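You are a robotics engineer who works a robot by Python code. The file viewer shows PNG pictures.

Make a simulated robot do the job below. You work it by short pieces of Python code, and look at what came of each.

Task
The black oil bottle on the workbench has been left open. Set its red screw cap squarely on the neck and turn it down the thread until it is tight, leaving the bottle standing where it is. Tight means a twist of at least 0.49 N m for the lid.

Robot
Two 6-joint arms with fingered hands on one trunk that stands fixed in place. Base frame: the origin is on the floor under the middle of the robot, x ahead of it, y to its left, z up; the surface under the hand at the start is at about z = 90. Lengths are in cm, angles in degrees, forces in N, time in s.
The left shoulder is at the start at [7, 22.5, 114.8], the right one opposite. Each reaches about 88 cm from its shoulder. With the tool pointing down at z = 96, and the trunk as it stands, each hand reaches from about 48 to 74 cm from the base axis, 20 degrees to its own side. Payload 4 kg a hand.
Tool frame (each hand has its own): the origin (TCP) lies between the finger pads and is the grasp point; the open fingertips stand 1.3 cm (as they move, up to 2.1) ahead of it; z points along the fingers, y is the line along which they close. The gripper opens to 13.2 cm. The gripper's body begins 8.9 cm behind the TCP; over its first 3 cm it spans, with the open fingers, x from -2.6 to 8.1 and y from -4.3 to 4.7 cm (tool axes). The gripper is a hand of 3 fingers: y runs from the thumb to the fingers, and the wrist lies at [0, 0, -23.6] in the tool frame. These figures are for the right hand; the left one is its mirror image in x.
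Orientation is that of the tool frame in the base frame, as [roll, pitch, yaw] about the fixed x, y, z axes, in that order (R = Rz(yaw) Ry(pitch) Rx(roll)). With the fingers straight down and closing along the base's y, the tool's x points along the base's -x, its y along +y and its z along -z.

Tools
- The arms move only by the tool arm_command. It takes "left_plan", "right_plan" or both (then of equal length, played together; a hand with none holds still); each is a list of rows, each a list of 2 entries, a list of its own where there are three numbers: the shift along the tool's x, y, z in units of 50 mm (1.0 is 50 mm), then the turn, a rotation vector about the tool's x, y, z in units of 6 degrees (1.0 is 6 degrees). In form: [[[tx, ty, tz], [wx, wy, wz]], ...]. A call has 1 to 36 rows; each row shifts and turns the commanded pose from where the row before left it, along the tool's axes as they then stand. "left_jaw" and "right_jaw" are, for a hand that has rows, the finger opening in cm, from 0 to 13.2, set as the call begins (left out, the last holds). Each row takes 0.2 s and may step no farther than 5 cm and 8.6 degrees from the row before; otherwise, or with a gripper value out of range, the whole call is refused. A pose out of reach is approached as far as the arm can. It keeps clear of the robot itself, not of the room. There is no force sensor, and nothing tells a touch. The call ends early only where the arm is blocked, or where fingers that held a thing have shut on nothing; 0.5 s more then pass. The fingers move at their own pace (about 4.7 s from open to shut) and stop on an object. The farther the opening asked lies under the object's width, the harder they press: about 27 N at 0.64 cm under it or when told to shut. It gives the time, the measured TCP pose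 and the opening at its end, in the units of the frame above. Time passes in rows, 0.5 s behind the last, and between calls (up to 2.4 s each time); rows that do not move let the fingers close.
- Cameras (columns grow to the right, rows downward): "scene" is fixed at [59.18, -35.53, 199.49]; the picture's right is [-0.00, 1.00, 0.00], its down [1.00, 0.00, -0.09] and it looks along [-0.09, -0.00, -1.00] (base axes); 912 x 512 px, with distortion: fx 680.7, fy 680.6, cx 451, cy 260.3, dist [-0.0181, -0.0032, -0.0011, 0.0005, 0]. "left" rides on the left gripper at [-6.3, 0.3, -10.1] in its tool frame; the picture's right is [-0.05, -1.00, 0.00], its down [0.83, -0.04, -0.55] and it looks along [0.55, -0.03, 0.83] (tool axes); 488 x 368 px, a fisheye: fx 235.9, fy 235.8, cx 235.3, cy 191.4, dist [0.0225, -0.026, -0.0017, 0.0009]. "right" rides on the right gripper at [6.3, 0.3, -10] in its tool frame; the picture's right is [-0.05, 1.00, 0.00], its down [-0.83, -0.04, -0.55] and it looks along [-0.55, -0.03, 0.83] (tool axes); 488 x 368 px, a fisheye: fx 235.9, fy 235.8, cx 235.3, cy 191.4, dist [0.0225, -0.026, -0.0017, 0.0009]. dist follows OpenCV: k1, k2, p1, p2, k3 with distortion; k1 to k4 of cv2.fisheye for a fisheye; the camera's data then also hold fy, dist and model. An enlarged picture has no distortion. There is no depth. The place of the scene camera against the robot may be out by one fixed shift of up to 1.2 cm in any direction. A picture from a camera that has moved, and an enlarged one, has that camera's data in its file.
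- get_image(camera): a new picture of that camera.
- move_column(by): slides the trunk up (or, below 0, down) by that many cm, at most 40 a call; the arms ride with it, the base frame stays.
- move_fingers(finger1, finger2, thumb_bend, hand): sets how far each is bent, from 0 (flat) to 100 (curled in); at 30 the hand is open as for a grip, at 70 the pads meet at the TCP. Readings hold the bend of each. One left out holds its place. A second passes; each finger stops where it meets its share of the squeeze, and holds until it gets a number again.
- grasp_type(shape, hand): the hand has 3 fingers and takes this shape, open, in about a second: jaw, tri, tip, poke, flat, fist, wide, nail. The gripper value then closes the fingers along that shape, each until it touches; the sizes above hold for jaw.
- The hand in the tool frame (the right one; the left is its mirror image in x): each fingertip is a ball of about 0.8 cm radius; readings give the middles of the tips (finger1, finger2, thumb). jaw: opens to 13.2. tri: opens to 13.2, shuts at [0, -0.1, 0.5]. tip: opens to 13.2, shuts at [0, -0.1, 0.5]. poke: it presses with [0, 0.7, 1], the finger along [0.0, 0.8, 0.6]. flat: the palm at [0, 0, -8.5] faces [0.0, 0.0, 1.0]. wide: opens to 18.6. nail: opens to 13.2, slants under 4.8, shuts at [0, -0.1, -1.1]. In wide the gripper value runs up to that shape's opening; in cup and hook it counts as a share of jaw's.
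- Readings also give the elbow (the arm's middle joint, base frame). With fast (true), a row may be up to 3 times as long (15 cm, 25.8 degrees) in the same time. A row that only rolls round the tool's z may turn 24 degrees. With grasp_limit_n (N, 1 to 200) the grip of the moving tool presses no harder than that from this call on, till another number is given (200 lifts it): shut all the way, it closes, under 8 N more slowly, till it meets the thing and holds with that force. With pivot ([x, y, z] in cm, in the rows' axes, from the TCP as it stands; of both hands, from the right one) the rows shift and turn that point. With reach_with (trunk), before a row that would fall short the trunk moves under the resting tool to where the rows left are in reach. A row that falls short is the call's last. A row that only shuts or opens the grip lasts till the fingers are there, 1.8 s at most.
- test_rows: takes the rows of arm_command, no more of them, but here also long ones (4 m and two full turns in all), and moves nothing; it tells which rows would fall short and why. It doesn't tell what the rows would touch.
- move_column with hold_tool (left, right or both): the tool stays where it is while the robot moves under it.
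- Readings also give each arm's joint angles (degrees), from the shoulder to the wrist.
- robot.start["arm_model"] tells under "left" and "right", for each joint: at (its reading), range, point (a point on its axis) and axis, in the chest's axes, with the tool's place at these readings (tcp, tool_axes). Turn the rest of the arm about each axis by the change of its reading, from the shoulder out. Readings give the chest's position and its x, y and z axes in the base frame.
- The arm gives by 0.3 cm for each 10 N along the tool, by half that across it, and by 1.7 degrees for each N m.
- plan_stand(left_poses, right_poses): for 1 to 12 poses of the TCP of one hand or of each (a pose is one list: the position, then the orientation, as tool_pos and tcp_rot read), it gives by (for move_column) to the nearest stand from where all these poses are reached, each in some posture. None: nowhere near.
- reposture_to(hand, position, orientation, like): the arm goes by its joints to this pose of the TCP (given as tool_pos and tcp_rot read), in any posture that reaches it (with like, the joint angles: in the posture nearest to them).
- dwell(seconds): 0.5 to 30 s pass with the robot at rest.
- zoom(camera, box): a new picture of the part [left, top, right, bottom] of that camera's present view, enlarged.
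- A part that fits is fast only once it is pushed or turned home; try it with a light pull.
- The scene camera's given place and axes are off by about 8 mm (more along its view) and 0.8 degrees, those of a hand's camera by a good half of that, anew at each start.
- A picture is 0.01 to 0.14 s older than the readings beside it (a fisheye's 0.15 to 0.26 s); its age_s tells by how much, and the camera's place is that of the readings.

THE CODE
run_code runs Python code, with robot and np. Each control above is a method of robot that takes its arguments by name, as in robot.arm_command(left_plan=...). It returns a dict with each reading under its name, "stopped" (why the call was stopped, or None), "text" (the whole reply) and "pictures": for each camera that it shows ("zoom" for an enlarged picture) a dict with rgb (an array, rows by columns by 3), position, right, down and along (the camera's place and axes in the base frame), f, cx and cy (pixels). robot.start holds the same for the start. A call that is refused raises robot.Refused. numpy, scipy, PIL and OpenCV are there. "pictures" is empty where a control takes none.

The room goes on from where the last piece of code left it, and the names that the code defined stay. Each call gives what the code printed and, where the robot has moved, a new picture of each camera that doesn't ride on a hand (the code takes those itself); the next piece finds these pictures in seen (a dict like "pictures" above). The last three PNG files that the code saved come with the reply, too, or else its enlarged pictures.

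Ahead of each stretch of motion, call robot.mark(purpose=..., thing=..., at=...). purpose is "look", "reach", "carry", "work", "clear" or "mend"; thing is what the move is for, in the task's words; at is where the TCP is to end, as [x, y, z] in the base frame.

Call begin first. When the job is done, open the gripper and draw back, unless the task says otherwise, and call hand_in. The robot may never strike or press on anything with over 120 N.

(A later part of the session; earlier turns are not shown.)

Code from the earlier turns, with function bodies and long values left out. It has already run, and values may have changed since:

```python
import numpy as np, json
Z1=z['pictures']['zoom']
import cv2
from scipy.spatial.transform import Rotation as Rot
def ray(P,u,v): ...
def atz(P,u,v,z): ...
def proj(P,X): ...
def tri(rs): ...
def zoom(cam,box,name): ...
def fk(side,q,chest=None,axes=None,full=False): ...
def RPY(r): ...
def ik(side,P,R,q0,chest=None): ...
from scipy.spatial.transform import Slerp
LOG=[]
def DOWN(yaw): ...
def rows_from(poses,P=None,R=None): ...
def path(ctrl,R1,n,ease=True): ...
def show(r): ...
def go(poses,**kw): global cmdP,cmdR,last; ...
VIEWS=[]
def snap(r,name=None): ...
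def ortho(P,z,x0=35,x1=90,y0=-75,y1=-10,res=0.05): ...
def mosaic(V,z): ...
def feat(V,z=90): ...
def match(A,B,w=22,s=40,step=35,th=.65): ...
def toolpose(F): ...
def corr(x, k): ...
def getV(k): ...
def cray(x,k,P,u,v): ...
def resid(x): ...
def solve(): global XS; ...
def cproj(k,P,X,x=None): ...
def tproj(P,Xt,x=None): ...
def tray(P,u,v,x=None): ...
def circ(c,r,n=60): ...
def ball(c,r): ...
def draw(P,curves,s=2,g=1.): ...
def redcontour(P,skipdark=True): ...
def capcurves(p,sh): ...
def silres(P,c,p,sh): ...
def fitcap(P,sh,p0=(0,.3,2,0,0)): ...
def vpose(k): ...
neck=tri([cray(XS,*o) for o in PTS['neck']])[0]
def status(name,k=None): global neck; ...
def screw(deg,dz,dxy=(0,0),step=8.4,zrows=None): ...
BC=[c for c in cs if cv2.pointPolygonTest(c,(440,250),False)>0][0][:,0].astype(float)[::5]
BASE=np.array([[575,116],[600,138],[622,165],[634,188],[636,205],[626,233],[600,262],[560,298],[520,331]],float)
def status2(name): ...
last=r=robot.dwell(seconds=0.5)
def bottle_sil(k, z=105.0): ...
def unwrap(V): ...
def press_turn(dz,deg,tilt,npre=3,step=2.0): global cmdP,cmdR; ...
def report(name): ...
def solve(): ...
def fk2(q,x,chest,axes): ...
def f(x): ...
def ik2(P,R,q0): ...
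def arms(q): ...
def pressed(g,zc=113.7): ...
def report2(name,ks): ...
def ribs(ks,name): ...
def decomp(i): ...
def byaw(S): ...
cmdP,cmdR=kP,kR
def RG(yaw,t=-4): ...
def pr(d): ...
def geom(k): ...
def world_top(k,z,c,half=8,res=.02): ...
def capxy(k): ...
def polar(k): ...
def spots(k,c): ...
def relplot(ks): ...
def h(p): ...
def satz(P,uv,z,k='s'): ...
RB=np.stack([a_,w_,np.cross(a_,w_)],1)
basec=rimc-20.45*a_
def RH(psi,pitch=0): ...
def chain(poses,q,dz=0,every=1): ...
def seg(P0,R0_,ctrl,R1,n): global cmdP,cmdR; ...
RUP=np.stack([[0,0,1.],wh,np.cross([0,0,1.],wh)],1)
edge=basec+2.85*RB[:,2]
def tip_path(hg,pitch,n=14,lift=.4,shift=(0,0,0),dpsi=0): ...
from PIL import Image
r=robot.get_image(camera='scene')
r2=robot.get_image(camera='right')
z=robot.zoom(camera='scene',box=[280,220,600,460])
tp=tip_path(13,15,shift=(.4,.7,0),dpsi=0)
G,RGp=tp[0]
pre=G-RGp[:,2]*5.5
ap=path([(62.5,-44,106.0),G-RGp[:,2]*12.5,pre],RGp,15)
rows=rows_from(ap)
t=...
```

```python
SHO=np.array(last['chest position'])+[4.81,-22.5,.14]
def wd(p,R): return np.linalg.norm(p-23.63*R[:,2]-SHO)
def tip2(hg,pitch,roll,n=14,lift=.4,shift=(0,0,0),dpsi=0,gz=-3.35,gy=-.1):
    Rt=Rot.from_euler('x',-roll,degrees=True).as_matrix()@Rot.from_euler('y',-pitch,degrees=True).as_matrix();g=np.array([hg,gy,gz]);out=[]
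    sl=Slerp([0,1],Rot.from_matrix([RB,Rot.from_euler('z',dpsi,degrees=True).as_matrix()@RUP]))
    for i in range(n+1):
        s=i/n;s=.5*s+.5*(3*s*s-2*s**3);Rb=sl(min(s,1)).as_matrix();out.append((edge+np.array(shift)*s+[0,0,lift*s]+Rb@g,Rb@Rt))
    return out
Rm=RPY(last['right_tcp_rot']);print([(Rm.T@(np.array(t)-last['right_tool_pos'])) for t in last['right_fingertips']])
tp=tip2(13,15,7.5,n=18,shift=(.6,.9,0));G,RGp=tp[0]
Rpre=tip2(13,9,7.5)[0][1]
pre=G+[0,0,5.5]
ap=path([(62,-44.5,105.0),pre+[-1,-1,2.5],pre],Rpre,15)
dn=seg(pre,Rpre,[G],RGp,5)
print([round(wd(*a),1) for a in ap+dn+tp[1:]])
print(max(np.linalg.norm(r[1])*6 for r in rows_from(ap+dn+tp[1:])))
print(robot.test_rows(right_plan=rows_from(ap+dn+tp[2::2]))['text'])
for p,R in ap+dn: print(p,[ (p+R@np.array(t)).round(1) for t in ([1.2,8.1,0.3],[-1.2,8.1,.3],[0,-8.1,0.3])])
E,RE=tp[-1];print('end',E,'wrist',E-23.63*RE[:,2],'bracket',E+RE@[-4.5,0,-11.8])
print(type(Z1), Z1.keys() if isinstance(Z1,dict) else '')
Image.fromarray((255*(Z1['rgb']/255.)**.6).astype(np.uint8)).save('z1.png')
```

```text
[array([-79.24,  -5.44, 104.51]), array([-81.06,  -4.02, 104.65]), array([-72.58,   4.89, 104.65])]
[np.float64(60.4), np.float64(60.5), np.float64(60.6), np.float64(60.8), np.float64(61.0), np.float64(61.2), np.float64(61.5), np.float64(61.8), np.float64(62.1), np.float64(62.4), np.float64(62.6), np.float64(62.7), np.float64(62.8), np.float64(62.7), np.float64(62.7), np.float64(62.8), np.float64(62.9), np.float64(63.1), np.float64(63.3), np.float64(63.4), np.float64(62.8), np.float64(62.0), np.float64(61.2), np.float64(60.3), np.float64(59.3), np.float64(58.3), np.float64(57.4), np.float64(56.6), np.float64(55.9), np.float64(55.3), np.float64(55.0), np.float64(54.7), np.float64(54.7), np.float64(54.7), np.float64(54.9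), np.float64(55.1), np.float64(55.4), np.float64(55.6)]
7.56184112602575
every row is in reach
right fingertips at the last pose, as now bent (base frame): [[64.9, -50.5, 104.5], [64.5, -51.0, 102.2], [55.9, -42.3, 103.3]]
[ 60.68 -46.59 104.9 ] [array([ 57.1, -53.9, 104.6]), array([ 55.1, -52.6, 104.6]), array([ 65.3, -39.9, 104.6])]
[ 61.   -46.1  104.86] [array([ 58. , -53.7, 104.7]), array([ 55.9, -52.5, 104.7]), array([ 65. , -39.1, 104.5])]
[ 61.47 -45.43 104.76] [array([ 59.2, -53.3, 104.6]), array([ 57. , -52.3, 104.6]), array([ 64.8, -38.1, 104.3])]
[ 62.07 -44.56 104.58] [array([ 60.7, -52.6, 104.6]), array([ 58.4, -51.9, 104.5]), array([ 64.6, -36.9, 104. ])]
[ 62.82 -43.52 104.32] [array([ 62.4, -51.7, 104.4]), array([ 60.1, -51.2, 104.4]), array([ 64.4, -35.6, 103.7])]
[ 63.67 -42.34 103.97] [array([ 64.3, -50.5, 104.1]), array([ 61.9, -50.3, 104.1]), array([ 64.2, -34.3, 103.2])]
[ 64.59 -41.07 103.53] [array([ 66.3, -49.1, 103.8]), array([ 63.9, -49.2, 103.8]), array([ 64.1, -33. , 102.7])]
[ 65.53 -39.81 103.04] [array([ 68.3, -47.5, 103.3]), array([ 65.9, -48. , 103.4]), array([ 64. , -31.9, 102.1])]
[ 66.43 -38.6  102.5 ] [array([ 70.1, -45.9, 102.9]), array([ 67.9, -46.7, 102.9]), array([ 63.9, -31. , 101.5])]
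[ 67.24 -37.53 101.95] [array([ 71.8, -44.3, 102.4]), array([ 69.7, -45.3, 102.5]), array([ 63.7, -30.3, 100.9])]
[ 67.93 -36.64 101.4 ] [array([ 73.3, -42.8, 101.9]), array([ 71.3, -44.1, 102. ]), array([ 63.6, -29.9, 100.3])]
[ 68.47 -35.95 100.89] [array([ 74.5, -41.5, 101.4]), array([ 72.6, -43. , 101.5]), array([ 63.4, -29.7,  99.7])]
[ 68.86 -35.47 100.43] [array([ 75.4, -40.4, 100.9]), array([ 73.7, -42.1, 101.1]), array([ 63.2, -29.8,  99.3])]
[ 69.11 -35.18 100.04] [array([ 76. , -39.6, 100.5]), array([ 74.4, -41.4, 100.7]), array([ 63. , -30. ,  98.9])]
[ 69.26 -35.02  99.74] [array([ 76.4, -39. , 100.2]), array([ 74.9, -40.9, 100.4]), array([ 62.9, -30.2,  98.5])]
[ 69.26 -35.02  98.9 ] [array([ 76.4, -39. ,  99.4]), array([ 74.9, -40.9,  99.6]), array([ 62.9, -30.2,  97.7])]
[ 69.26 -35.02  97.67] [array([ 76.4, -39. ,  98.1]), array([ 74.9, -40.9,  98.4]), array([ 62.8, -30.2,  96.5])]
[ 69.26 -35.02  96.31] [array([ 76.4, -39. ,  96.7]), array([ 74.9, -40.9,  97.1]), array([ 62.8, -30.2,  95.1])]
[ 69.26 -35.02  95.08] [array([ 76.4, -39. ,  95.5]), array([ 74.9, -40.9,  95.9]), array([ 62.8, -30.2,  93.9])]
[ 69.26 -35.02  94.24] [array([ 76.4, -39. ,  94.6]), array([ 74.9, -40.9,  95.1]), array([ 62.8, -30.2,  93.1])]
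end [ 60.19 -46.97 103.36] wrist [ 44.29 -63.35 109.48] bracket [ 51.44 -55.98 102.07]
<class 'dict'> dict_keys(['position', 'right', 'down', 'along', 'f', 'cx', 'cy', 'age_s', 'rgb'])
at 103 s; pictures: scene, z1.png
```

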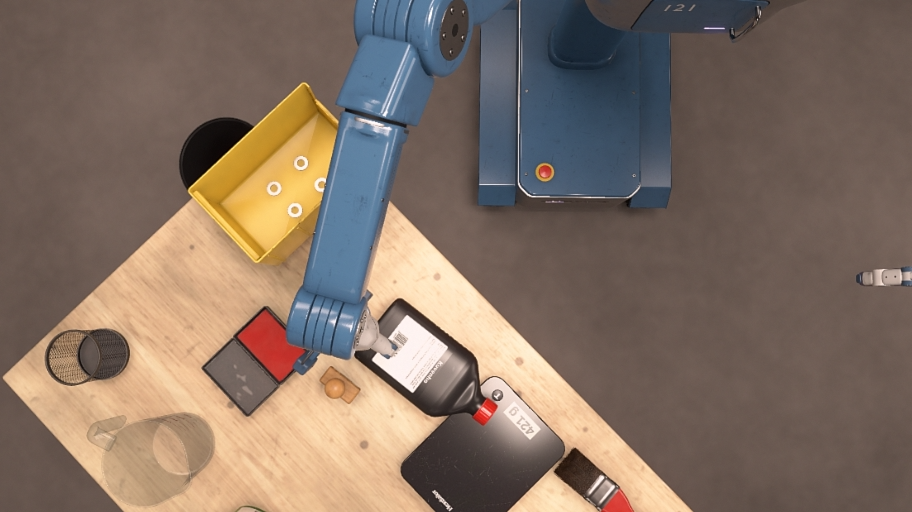

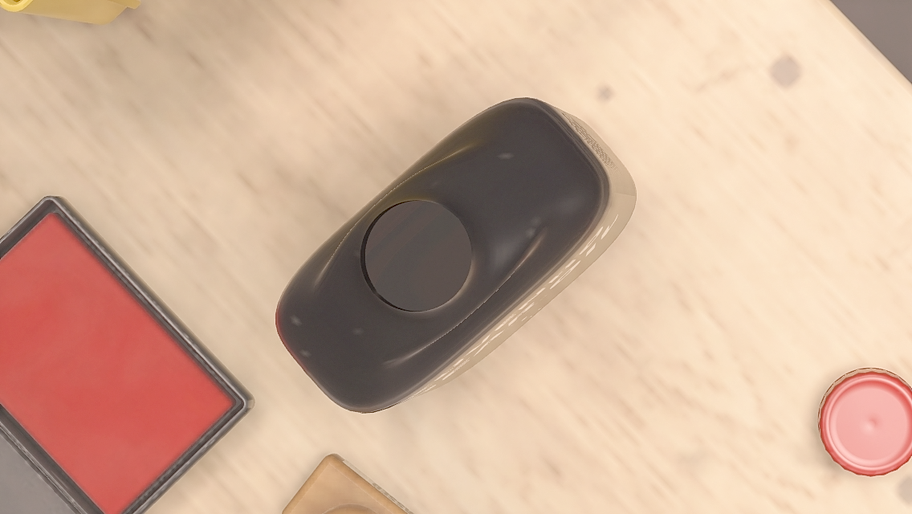

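```python
robot.mark(purpose='mend',thing='black oil bottle',at=[float(a) for a in G])
r=robot.grasp_type(shape='wide',hand='right');print(r['stopped'],r['right_opening'],r['right_fingertips'],r['right_tool_pos'])
r=go(ap,right_jaw=14.6)
V=snap(r,'r_pre.png')
Zs=zoom('scene',[280,220,600,460],'z_pre.png')
print(len(VIEWS))
```

```text
None 18.35 [[1.2, 10.11, -1.19], [-1.08, 9.98, -1.13], [0.03, -10.06, -1.49]] [60.33, -46.99, 105.09]
t 107.6 stop None pos [ 69.15 -34.99  99.59] rot [173.6, 5.0, 52.4] open 14.1 | dP [-0.11  0.03 -0.15] dR [-0.17  0.08  0.13]
   q [124.5, 9.8, 0.0, 50.3, -13.6, -70.1, 33.4] tips [[1.21, 8.02, 0.3], [-1.15, 7.97, 0.13], [0.02, -8.24, -0.05]] bend [24.0, 24.0, 25.0] chest [2.19, 0.09, 114.62]
44
at 108 s; pictures: scene, r_pre.png, z_pre.png
```

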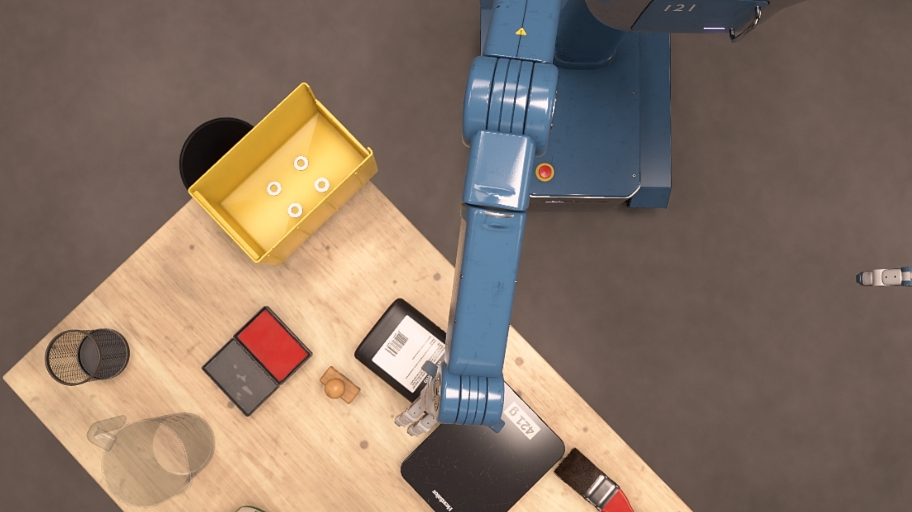

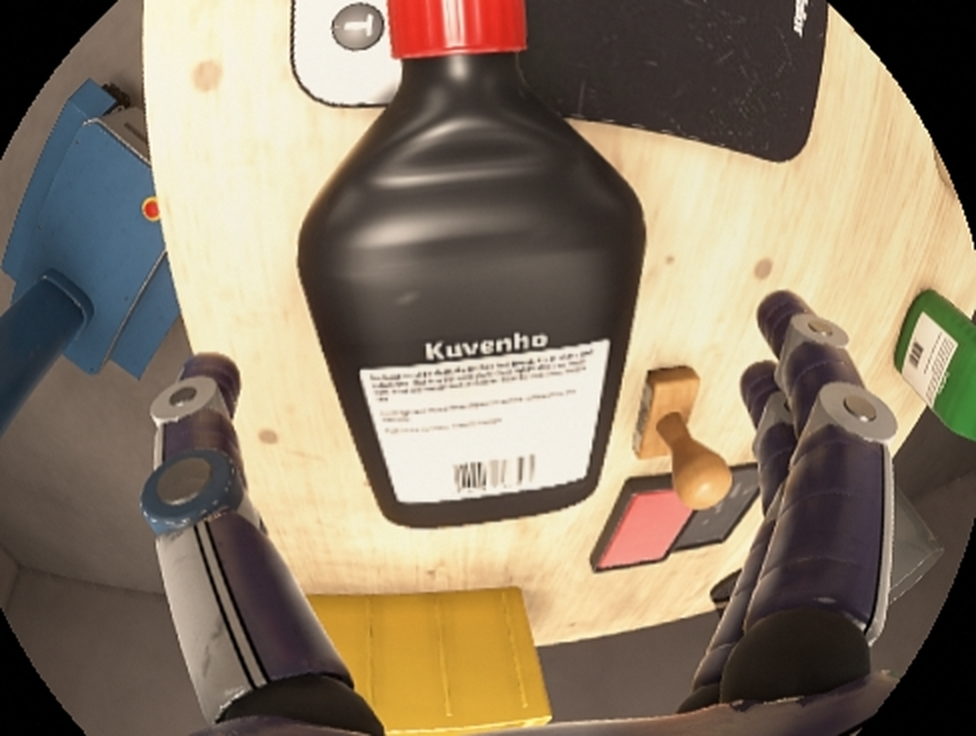

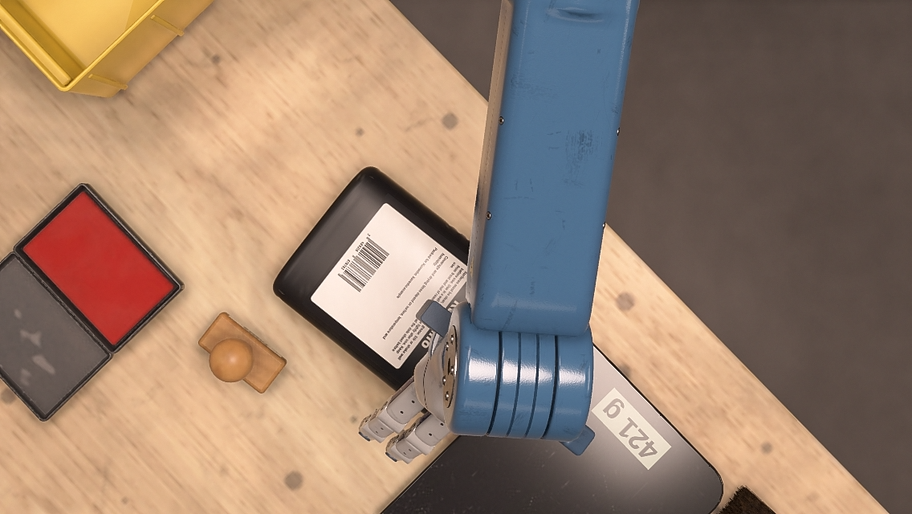

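```python
print(len(XS),13+6*len(VIEWS))
XS=np.concatenate([XS,np.zeros(max(0,13+6*len(VIEWS)-len(XS)))])
k=43;P=VIEWS[k]['full'];print({a:P[a] for a in P if a!='rgb'})
def sec(h,o,R,n=80):
    t=np.linspace(0,2*np.pi,n);e=2/4.
    return np.array([o+R@np.array([h,5.975*np.sign(np.cos(a))*abs(np.cos(a))**e,2.95*np.sign(np.sin(a))*abs(np.sin(a))**e]) for a in t])
cur=[cproj(k,P,sec(h,basec,RB)) for h in (0,13,14.5)]
cur.append(cproj(k,P,np.array([basec+RB@np.array([20.4,1.92*np.cos(a),1.92*np.sin(a)]) for a in np.linspace(0,6.28,40)])))
Image.fromarray(draw(P,cur,g=.7)).save('ov.png')
```

```text
271 277
{'position': array([ 72.96, -28.98, 109.11]), 'right': array([ 0.76, -0.64,  0.11]), 'down': array([-0.56, -0.55,  0.62]), 'along': array([-0.33, -0.53, -0.78]), 'f': 235.9, 'cx': 235.3, 'cy': 191.4, 'fy': 235.8, 'dist': array([ 0.02, -0.03, -0.  ,  0.  ]), 'model': 'fisheye', 'age_s': 0.192}
at 108 s; pictures: ov.png
```

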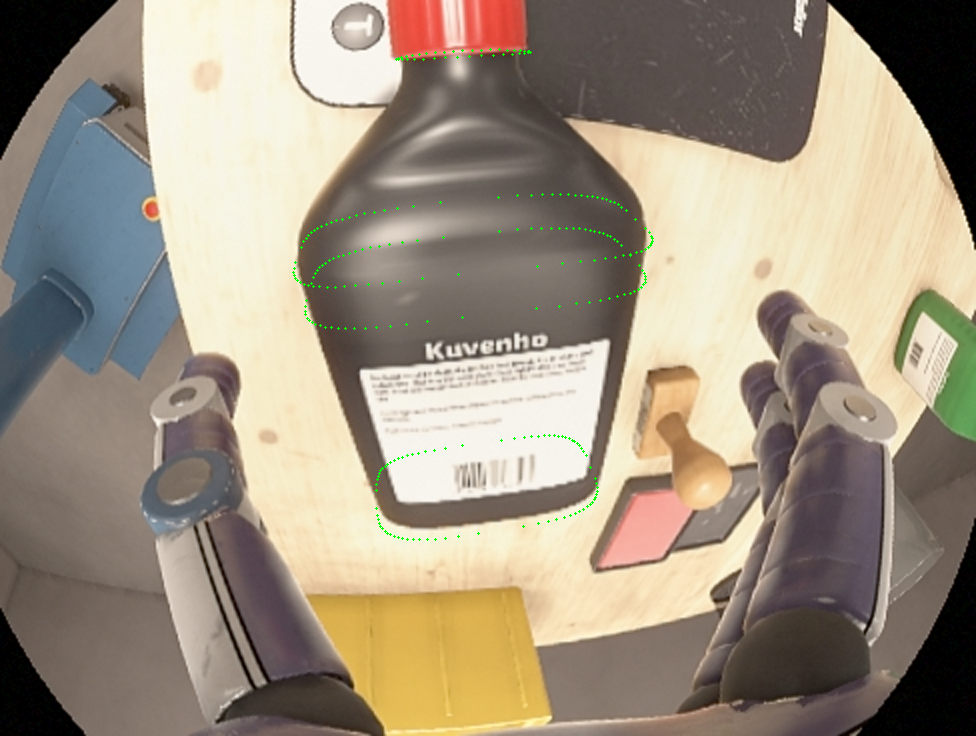

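```python
off=np.array([.1,-.03,0.])
r=go([(p+off,R) for p,R in dn])
if not r['stopped']:
    r=go([(cmdP.copy(),cmdR.copy())],right_jaw=0,grasp_limit_n=200)
def quick(name,box=[280,220,600,460]):
    global XS
    V=snap(last,name+'_f.png');XS=np.concatenate([XS,np.zeros(max(0,13+6*len(VIEWS)-len(XS)))])
    V['Z']=zoom('scene',box,name+'_z.png');return V
V=quick('g1')
```

```text
t 109.7 stop None pos [ 69.2  -35.2   94.35] rot [173.6, 11.2, 51.6] open 14.1 | dP [-0.16 -0.15  0.11] dR [-0.3   0.3  -0.01]
   q [116.6, 7.7, 0.0, 45.7, -17.1, -70.8, 36.7] tips [[1.21, 8.02, 0.3], [-1.15, 7.97, 0.13], [0.02, -8.24, -0.05]] bend [24.0, 24.0, 25.0] chest [2.19, 0.1, 114.62]
t 111.8 stop None pos [ 69.22 -35.2   94.32] rot [173.6, 11.2, 51.5] open 11.06 | dP [-0.14 -0.15  0.08] dR [-0.3   0.3  -0.11]
   q [116.5, 7.6, 0.0, 45.5, -17.1, -71.0, 36.7] tips [[1.19, 6.16, 0.63], [-1.21, 6.17, 0.55], [0.02, -6.62, 0.5]] bend [37.0, 38.0, 36.0] chest [2.2, 0.09, 114.62]
at 112 s; pictures: scene, g1_f.png, g1_z.png
```

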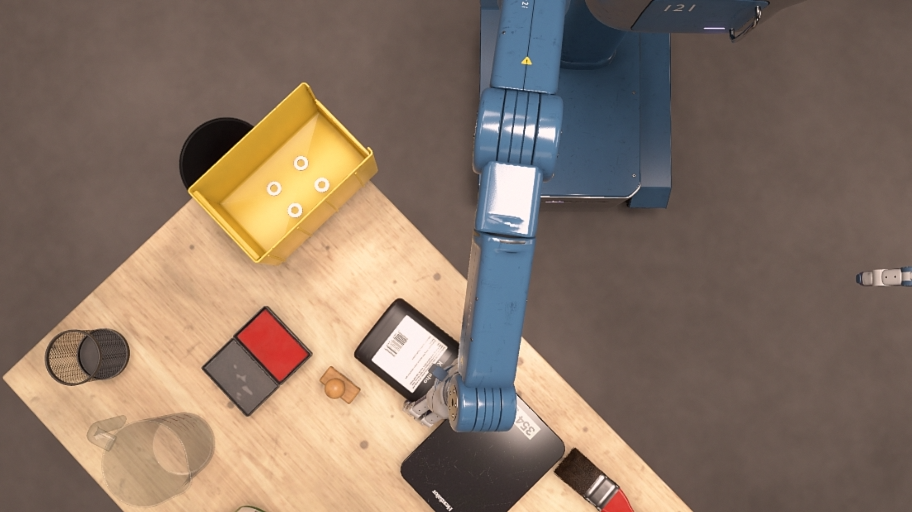

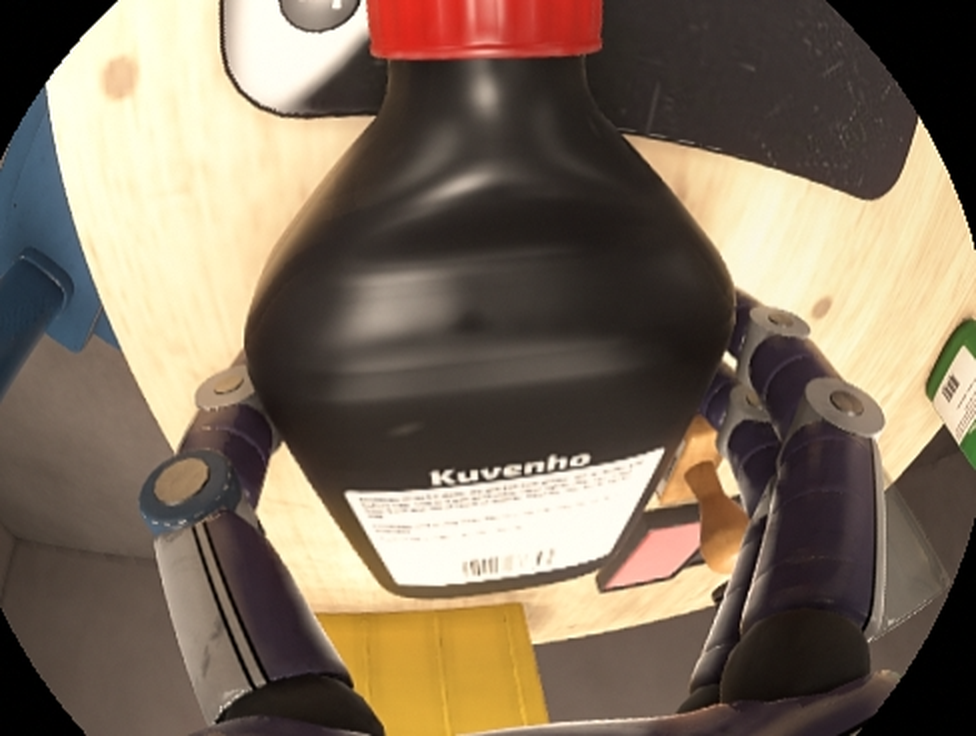

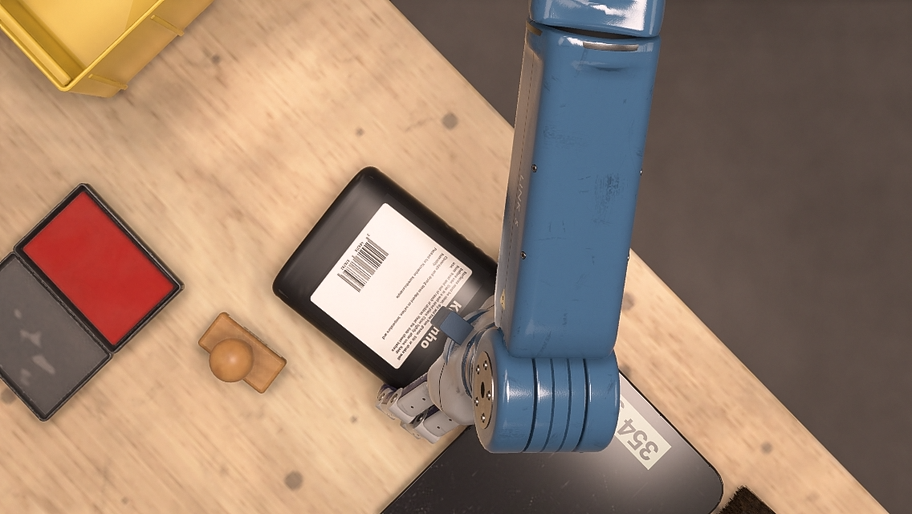

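```python
robot.mark(purpose='mend',thing='black oil bottle',at=[float(a) for a in tp[-1][0]])
r=go([(p+off,R) for p,R in tp[1:15]])
V=quick('g2',[200,130,520,400])
```

```text
t 115.7 stop None pos [ 62.14 -44.16 103.99] rot [176.0, -59.8, 50.1] open 10.92 | dP [-0.15  0.24  0.27] dR [-0.38  0.01  0.4 ]
   q [154.6, 63.2, 0.0, 80.3, 9.0, -49.4, -6.4] tips [[1.19, 6.16, 0.63], [-1.21, 6.17, 0.55], [0.02, -6.62, 0.5]] bend [37.0, 38.0, 36.0] chest [2.21, -0.14, 114.59]
at 116 s; pictures: scene, g2_f.png, g2_z.png
```

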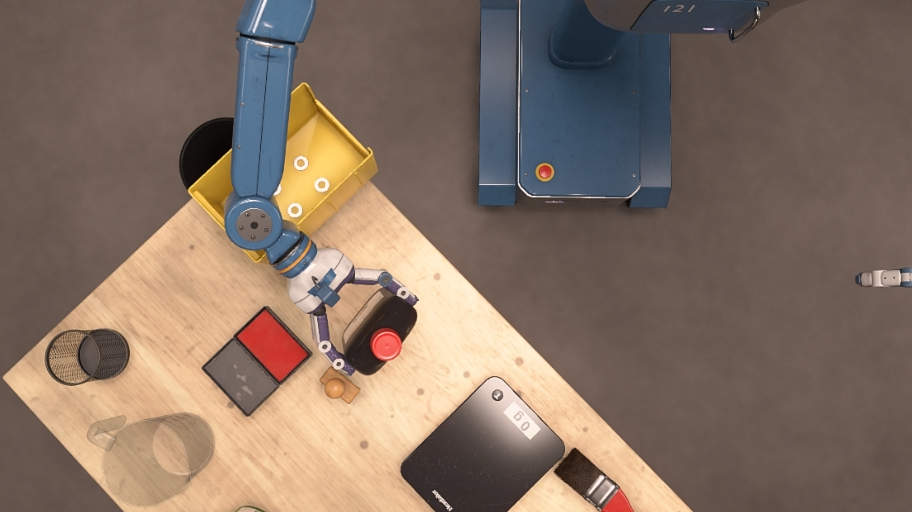

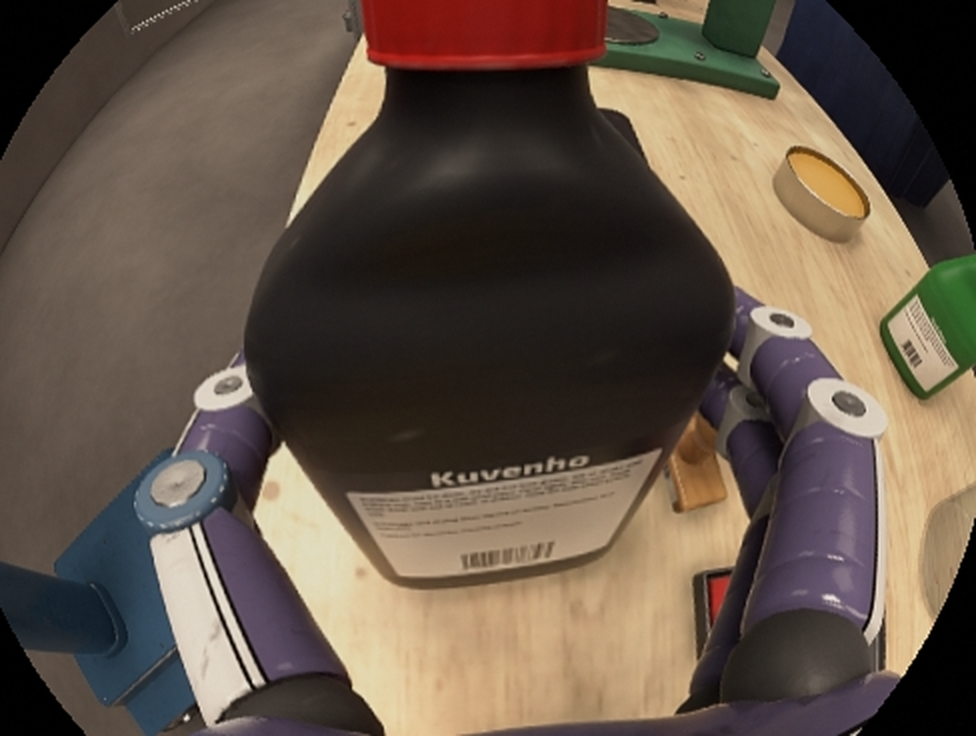

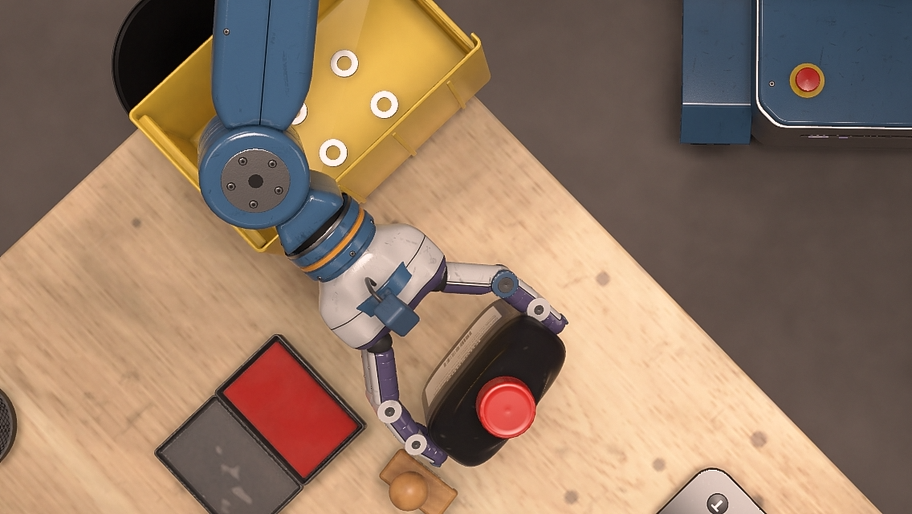

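```python
k0,k1=44,45
P0_,R0_=vpose(k0);P1_,R1_=vpose(k1)
oT=R0_.T@(basec-P0_);RT=R0_.T@RB
piv=np.array([0,-.2,.55])
def inhand(th): 
    Q=Rot.from_rotvec(np.radians([0,th,0])).as_matrix();return piv+Q@(oT-piv),Q@RT
ims=[]
for k,th in ((44,0),(45,0),(45,2.2)):
    Pk,Rk=vpose(k);o,Rb=inhand(th);o=Pk+Rk@o;Rb=Rk@Rb;P=VIEWS[k]['full']
    cur=[cproj(k,P,sec(h,o,Rb)) for h in (0.6,)]
    cur.append(cproj(k,P,np.array([o+Rb@np.array([20.4,1.92*np.cos(a),1.92*np.sin(a)]) for a in np.linspace(0,6.28,40)])))
    ims.append(draw(P,cur,g=.6)[:640,300:700]);print(k,th,o,Rb[:,0],'lowest',sec(0,o,Rb)[:,2].min())
Image.fromarray(np.hstack(ims)).save('ov.png')
print(last['right_elbow'])
```

```text
44 0 [ 61.6  -45.44  92.8 ] [0.6  0.8  0.07] lowest 89.83232619940404
45 0 [ 60.64 -46.47  91.35] [0.15 0.21 0.97] lowest 90.58432567476534
45 2.2 [ 60.97 -46.13  91.24] [0.12 0.18 0.98] lowest 90.57262627174546
[15.92, -50.82, 126.48]
at 116 s; pictures: ov.png
```

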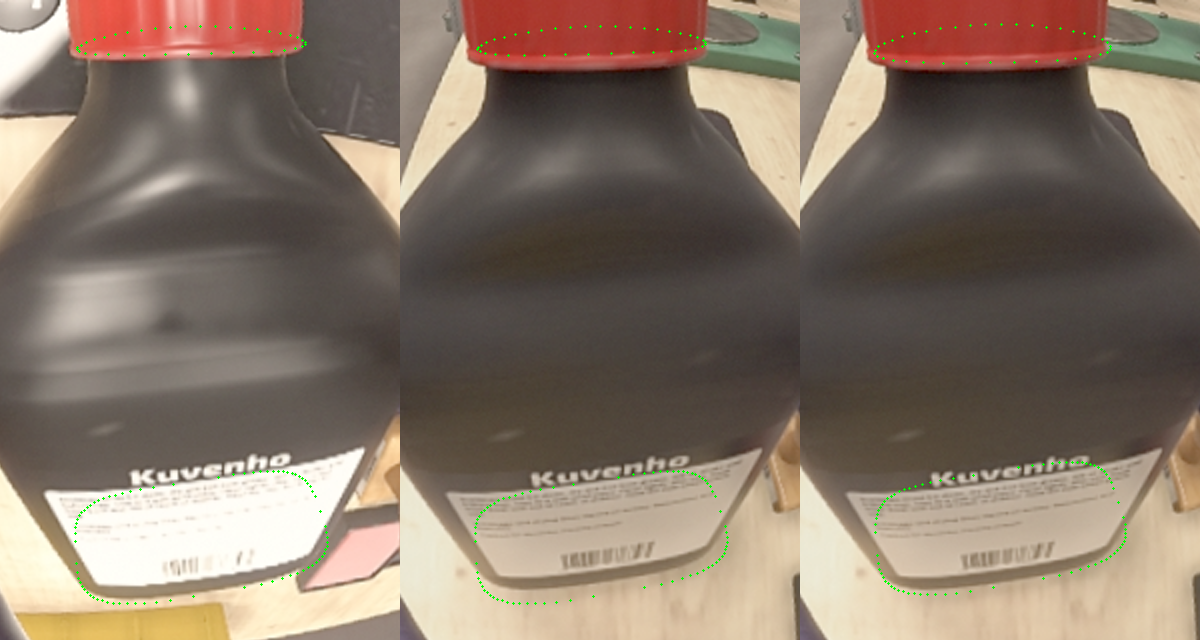

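```python
oh,Rh=inhand(2.5);oh=oh-Rh[:,0]*.15
Rb=R1_@Rh;axn=np.cross(Rb[:,0],[0,0,1]);Q=Rot.from_rotvec(axn/np.linalg.norm(axn)*np.arccos(Rb[2,0])).as_matrix()
Rf=Q@R1_;Pf=np.array([60.35,-46.95,89.87])-Rf@oh
dPm=P1_-cmdP;Rc=Q@cmdR;Pc=Pf-dPm*np.array([1,.7,.8])
print(Pf,Pc,dPm,'wrist',Pf-23.63*Rf[:,2],'bracket',Pf+Rf@[-4.5,0,-11.8])
ps=path([Pc+[0,0,.35]],Rc,5)+[(Pc+[0,0,.15],Rc),(Pc,Rc),(Pc,Rc)]
robot.mark(purpose='mend',thing='black oil bottle',at=[float(a) for a in Pf])
r=go(ps)
V=quick('g3',[200,130,520,400])
S=zoom('scene',[300,260,420,380],'tmp.png');Image.fromarray(draw(S,[BC,BASE],g=.7)[100:900,400:1400]).save('g3_s.png')
k=len(VIEWS)-1;Pk,Rk=vpose(k);print(k,Pk+Rk@oh,(Rk@Rh)[:,0])
```

```text
[ 59.96 -47.5  102.83] [ 60.11 -47.55 102.7 ] [-0.16  0.07  0.17] wrist [ 44.46 -63.79 110.11] bracket [ 51.26 -56.63 102.19]
t 117.5 stop None pos [ 59.88 -47.52 103.05] rot [-179.5, -72.4, 46.0] open 10.92 | dP [-0.23  0.03  0.35] dR [-0.2  -0.32  0.38]
   q [151.9, 72.1, 0.0, 74.9, 18.1, -58.2, -17.2] tips [[1.19, 6.16, 0.63], [-1.21, 6.17, 0.55], [0.02, -6.62, 0.5]] bend [37.0, 38.0, 36.0] chest [2.23, -0.13, 114.72]
46 [ 60.28 -47.05  90.17] [-0. -0.  1.]
at 117 s; pictures: scene, g3_z.png, tmp.png, g3_s.png
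```

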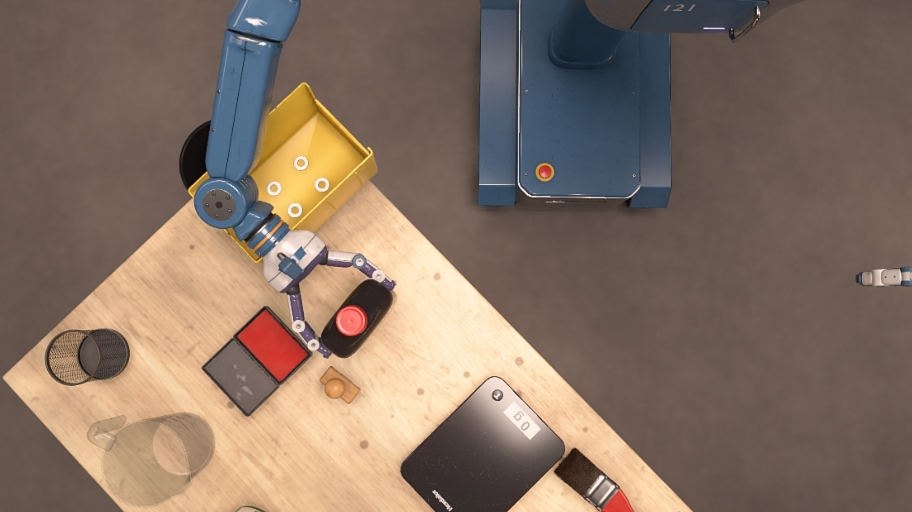

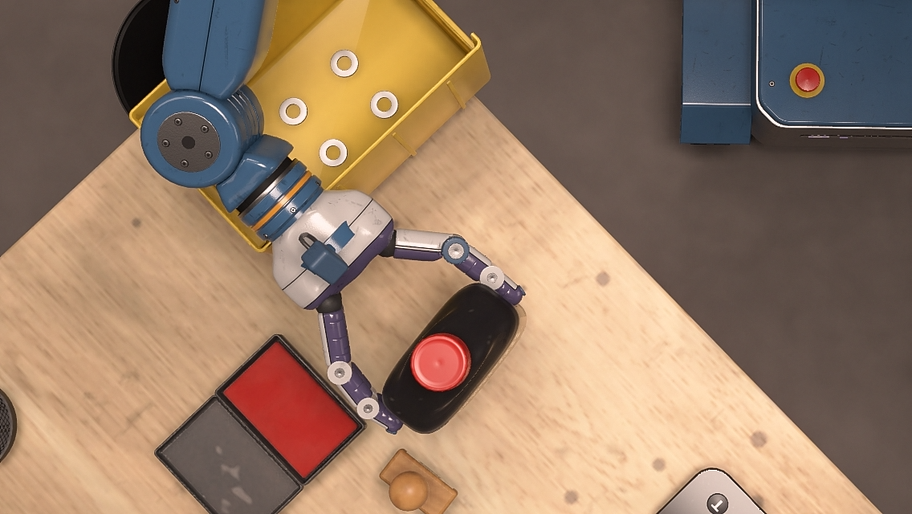

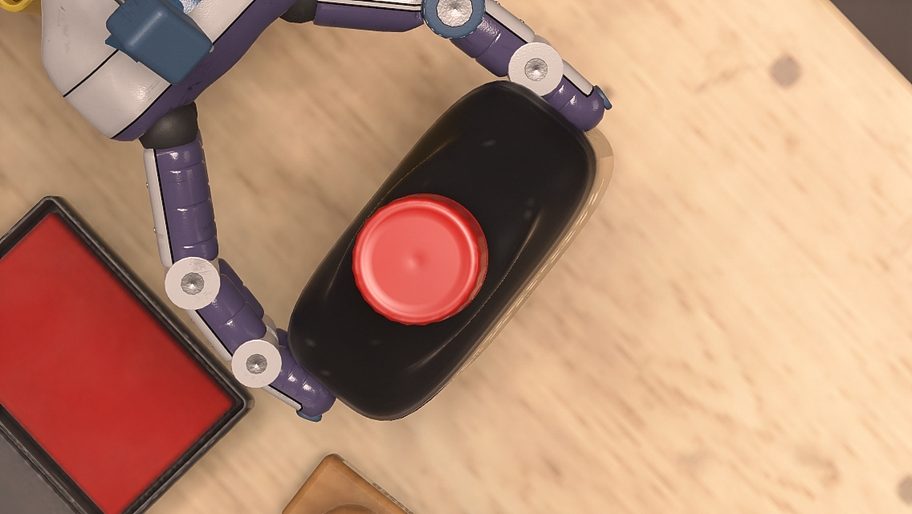

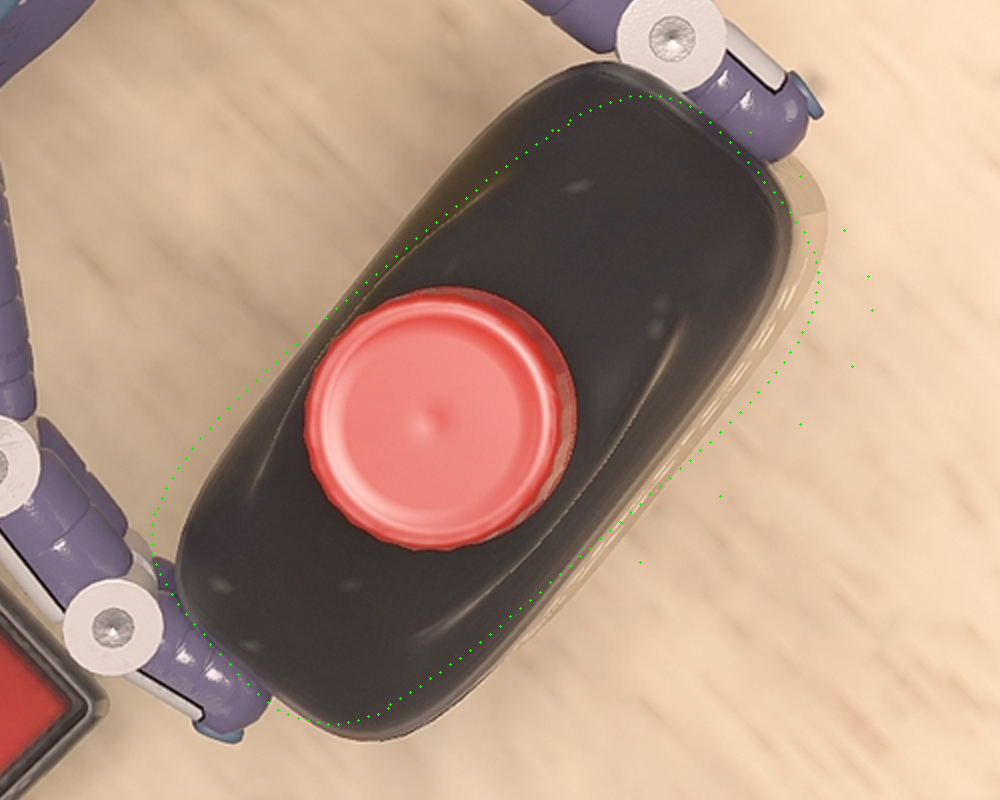

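```python
r=go([(cmdP+np.array([.05,.05,-.2]),cmdR),(cmdP+np.array([.08,.08,-.35]),cmdR)])
if not r['stopped']:
    r=go([(cmdP.copy(),cmdR.copy())],right_jaw=15.0)
V=quick('g4',[200,130,520,400])
S=zoom('scene',[300,260,420,380],'g4_s.png');V['S']=S;Image.fromarray(draw(S,[BC,BASE],g=.7)[100:900,400:1400]).save('g4_s.png')
```

```text
t 118.2 stop None pos [ 59.81 -47.48 102.88] rot [179.8, -72.4, 46.7] open 10.91 | dP [-0.38 -0.01  0.53] dR [-0.34 -0.47  0.41]
   q [150.9, 71.6, 0.0, 74.6, 19.5, -58.4, -18.2] tips [[1.19, 6.16, 0.63], [-1.21, 6.17, 0.55], [0.02, -6.62, 0.5]] bend [37.0, 38.0, 36.0] chest [2.03, 0.09, 114.82]
t 120.2 stop None pos [ 60.02 -47.61 102.41] rot [-178.7, -72.3, 45.3] open 15.08 | dP [-0.17 -0.14  0.06] dR [-0.1  -0.08  0.44]
   q [149.1, 70.7, 0.0, 73.9, 21.3, -59.0, -19.2] tips [[1.2, 8.29, -0.04], [-1.17, 8.32, 0.02], [-0.05, -8.37, -0.22]] bend [22.0, 22.0, 14.0] chest [2.12, -0.02, 114.79]
at 120 s; pictures: scene, g4_f.png, g4_z.png, g4_s.png
```

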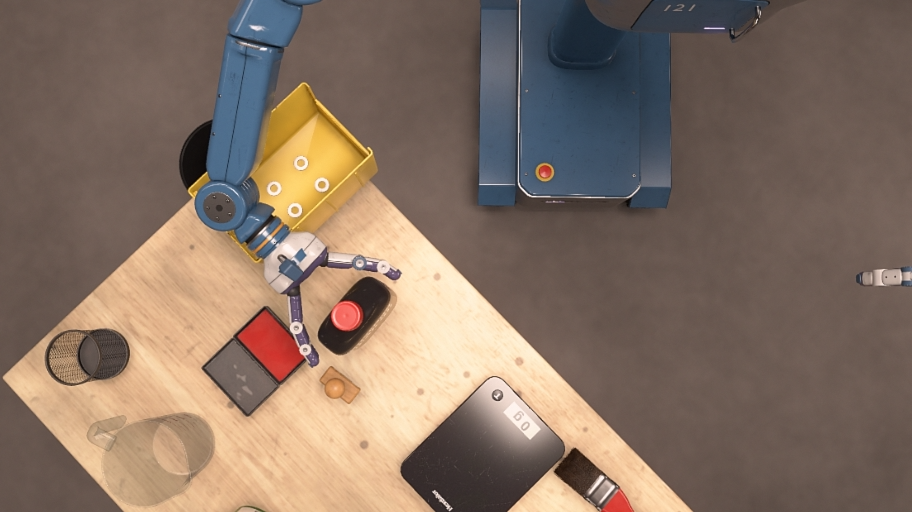

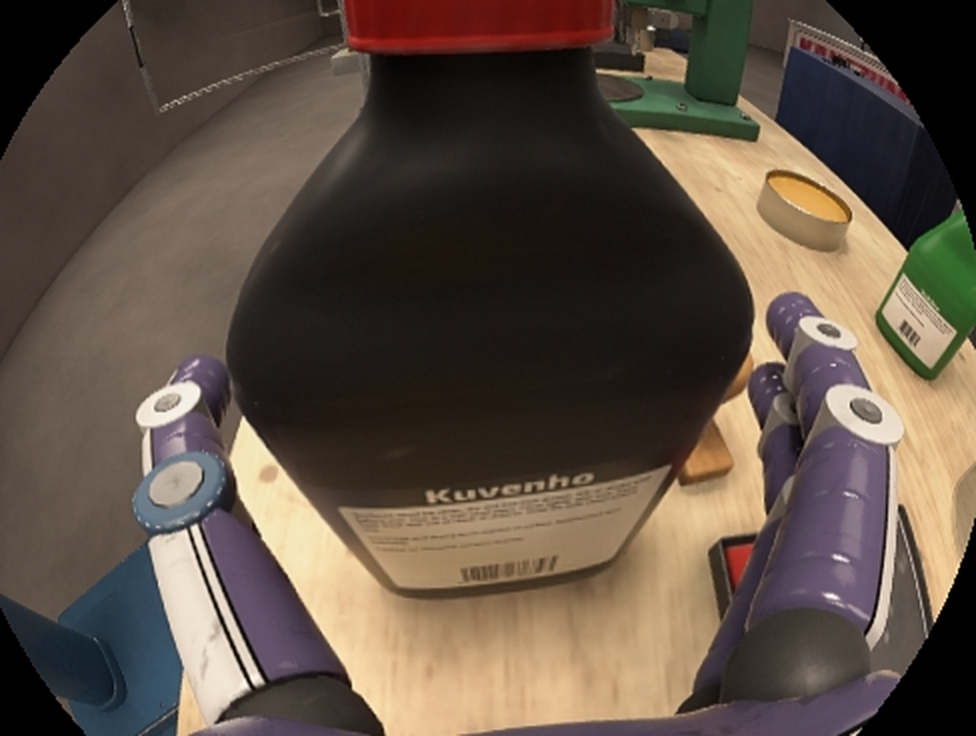

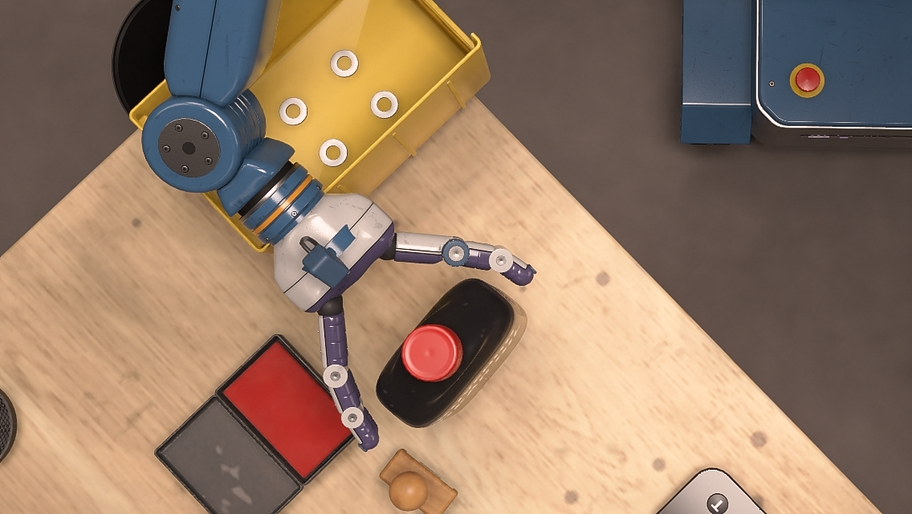

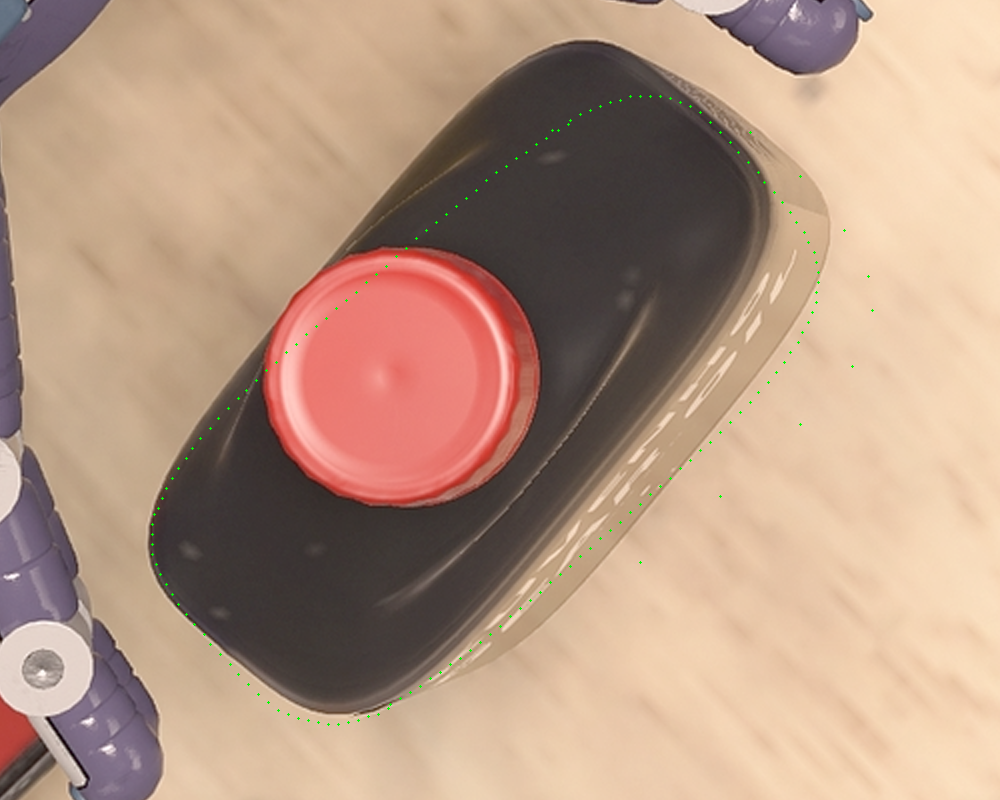

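```python
S=zoom('scene',[300,260,420,380],'g5_s.png');S5=S
def captop(S):
    im=S['rgb'].astype(int);m=((im[...,0]-im[...,1]>70)&(im[...,0]>150)).astype(np.uint8)
    m=cv2.morphologyEx(m,cv2.MORPH_CLOSE,np.ones((9,9),np.uint8))
    cs,_=cv2.findContours(m,cv2.RETR_EXTERNAL,cv2.CHAIN_APPROX_NONE)
    c=min([c for c in cs if len(c)>150],key=lambda c:np.linalg.norm(c[:,0].mean(0)-[410,250]));return cv2.fitEllipse(c)
for s in (V['S'],S):
    e=captop(s);print(e,satz(s,e[0],111.6))
print('orig neck',satz(Z1,(416,255.5),111.9),neck)
for i,(p,R,r_) in enumerate(LOG):
    dP=np.array(r_['right_tool_pos'])-p;dR=np.degrees(Rot.from_matrix(RPY(r_['right_tcp_rot'])@R.T).as_rotvec())
    if dP[2]>.6: print(i,r_['t'],dP,dR,r_['right_tcp_rot'][2],r_['chest position'],r_['stopped'])
```

```text
((399.76171875, 238.44923400878906), (124.7674789428711, 135.33509826660156), 93.07593536376953) [ 59.88 -47.36 111.6 ]
((399.691162109375, 238.52052307128906), (124.60873413085938, 135.3109588623047), 94.39143371582031) [ 59.88 -47.36 111.6 ]
orig neck [ 60.38 -46.81 111.9 ] [ 60.4  -46.94 110.85]
5 14.0 [-0.25  0.09  0.68] [ 0.14  0.09 -0.  ] -125.0 [2.09, 0.26, 114.78] None
12 26.8 [-0.17  0.12  0.61] [-0.09 -0.08  0.1 ] -54.9 [2.14, 0.06, 114.72] None
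13 29.8 [-0.34  0.19  1.48] [-0.32 -0.27  0.4 ] -68.6 [1.88, 0.15, 114.73] None
14 32.4 [-0.51  0.28  1.94] [-0.38 -0.4   0.7 ] -76.3 [1.65, 0.4, 114.69] None
15 34.5 [-0.68  0.38  2.41] [-0.3  -0.43  0.6 ] -84.4 [1.72, 0.34, 114.71] None
20 43.7 [-0.84  0.25  2.89] [-1.97 -0.9  -0.  ] -9.0 [1.55, 0.37, 114.82] None
21 45.7 [-0.38  0.32  2.99] [-2.26 -0.61  0.4 ] -20.6 [1.67, 0.45, 114.76] None
26 53.6 [-0.69  0.41  2.89] [-0.64 -0.64  0.1 ] -20.9 [1.43, 0.58, 114.84] None
27 55.9 [-0.42  0.27  2.65] [-1.   -0.76  0.7 ] -36.3 [1.75, 0.33, 114.73] None
31 62.1 [-0.54  0.18  2.18] [-0.93 -0.8  -0.  ] -34.0 [1.65, 0.32, 114.79] None
32 65.5 [-0.06  0.04  2.61] [ 0.56 -2.06 -0.31] -48.3 [2.23, -0.06, 114.74] stopped in row 13 (right hand): the held thing left the tool; the commanded pose is now the measured one
36 75.5 [-0.43  0.24  1.74] [-0.75 -0.57 -0.3 ] -34.3 [1.81, 0.27, 114.7] None
37 77.6 [-0.7   0.48  3.41] [-1.4  -0.84  0.8 ] -37.2 [1.46, 0.67, 114.71] None
42 87.6 [-0.47  0.66  3.21] [-0.61 -0.98  0.3 ] -45.7 [1.55, 0.57, 114.86] None
at 120 s; pictures: g5_s.png
```

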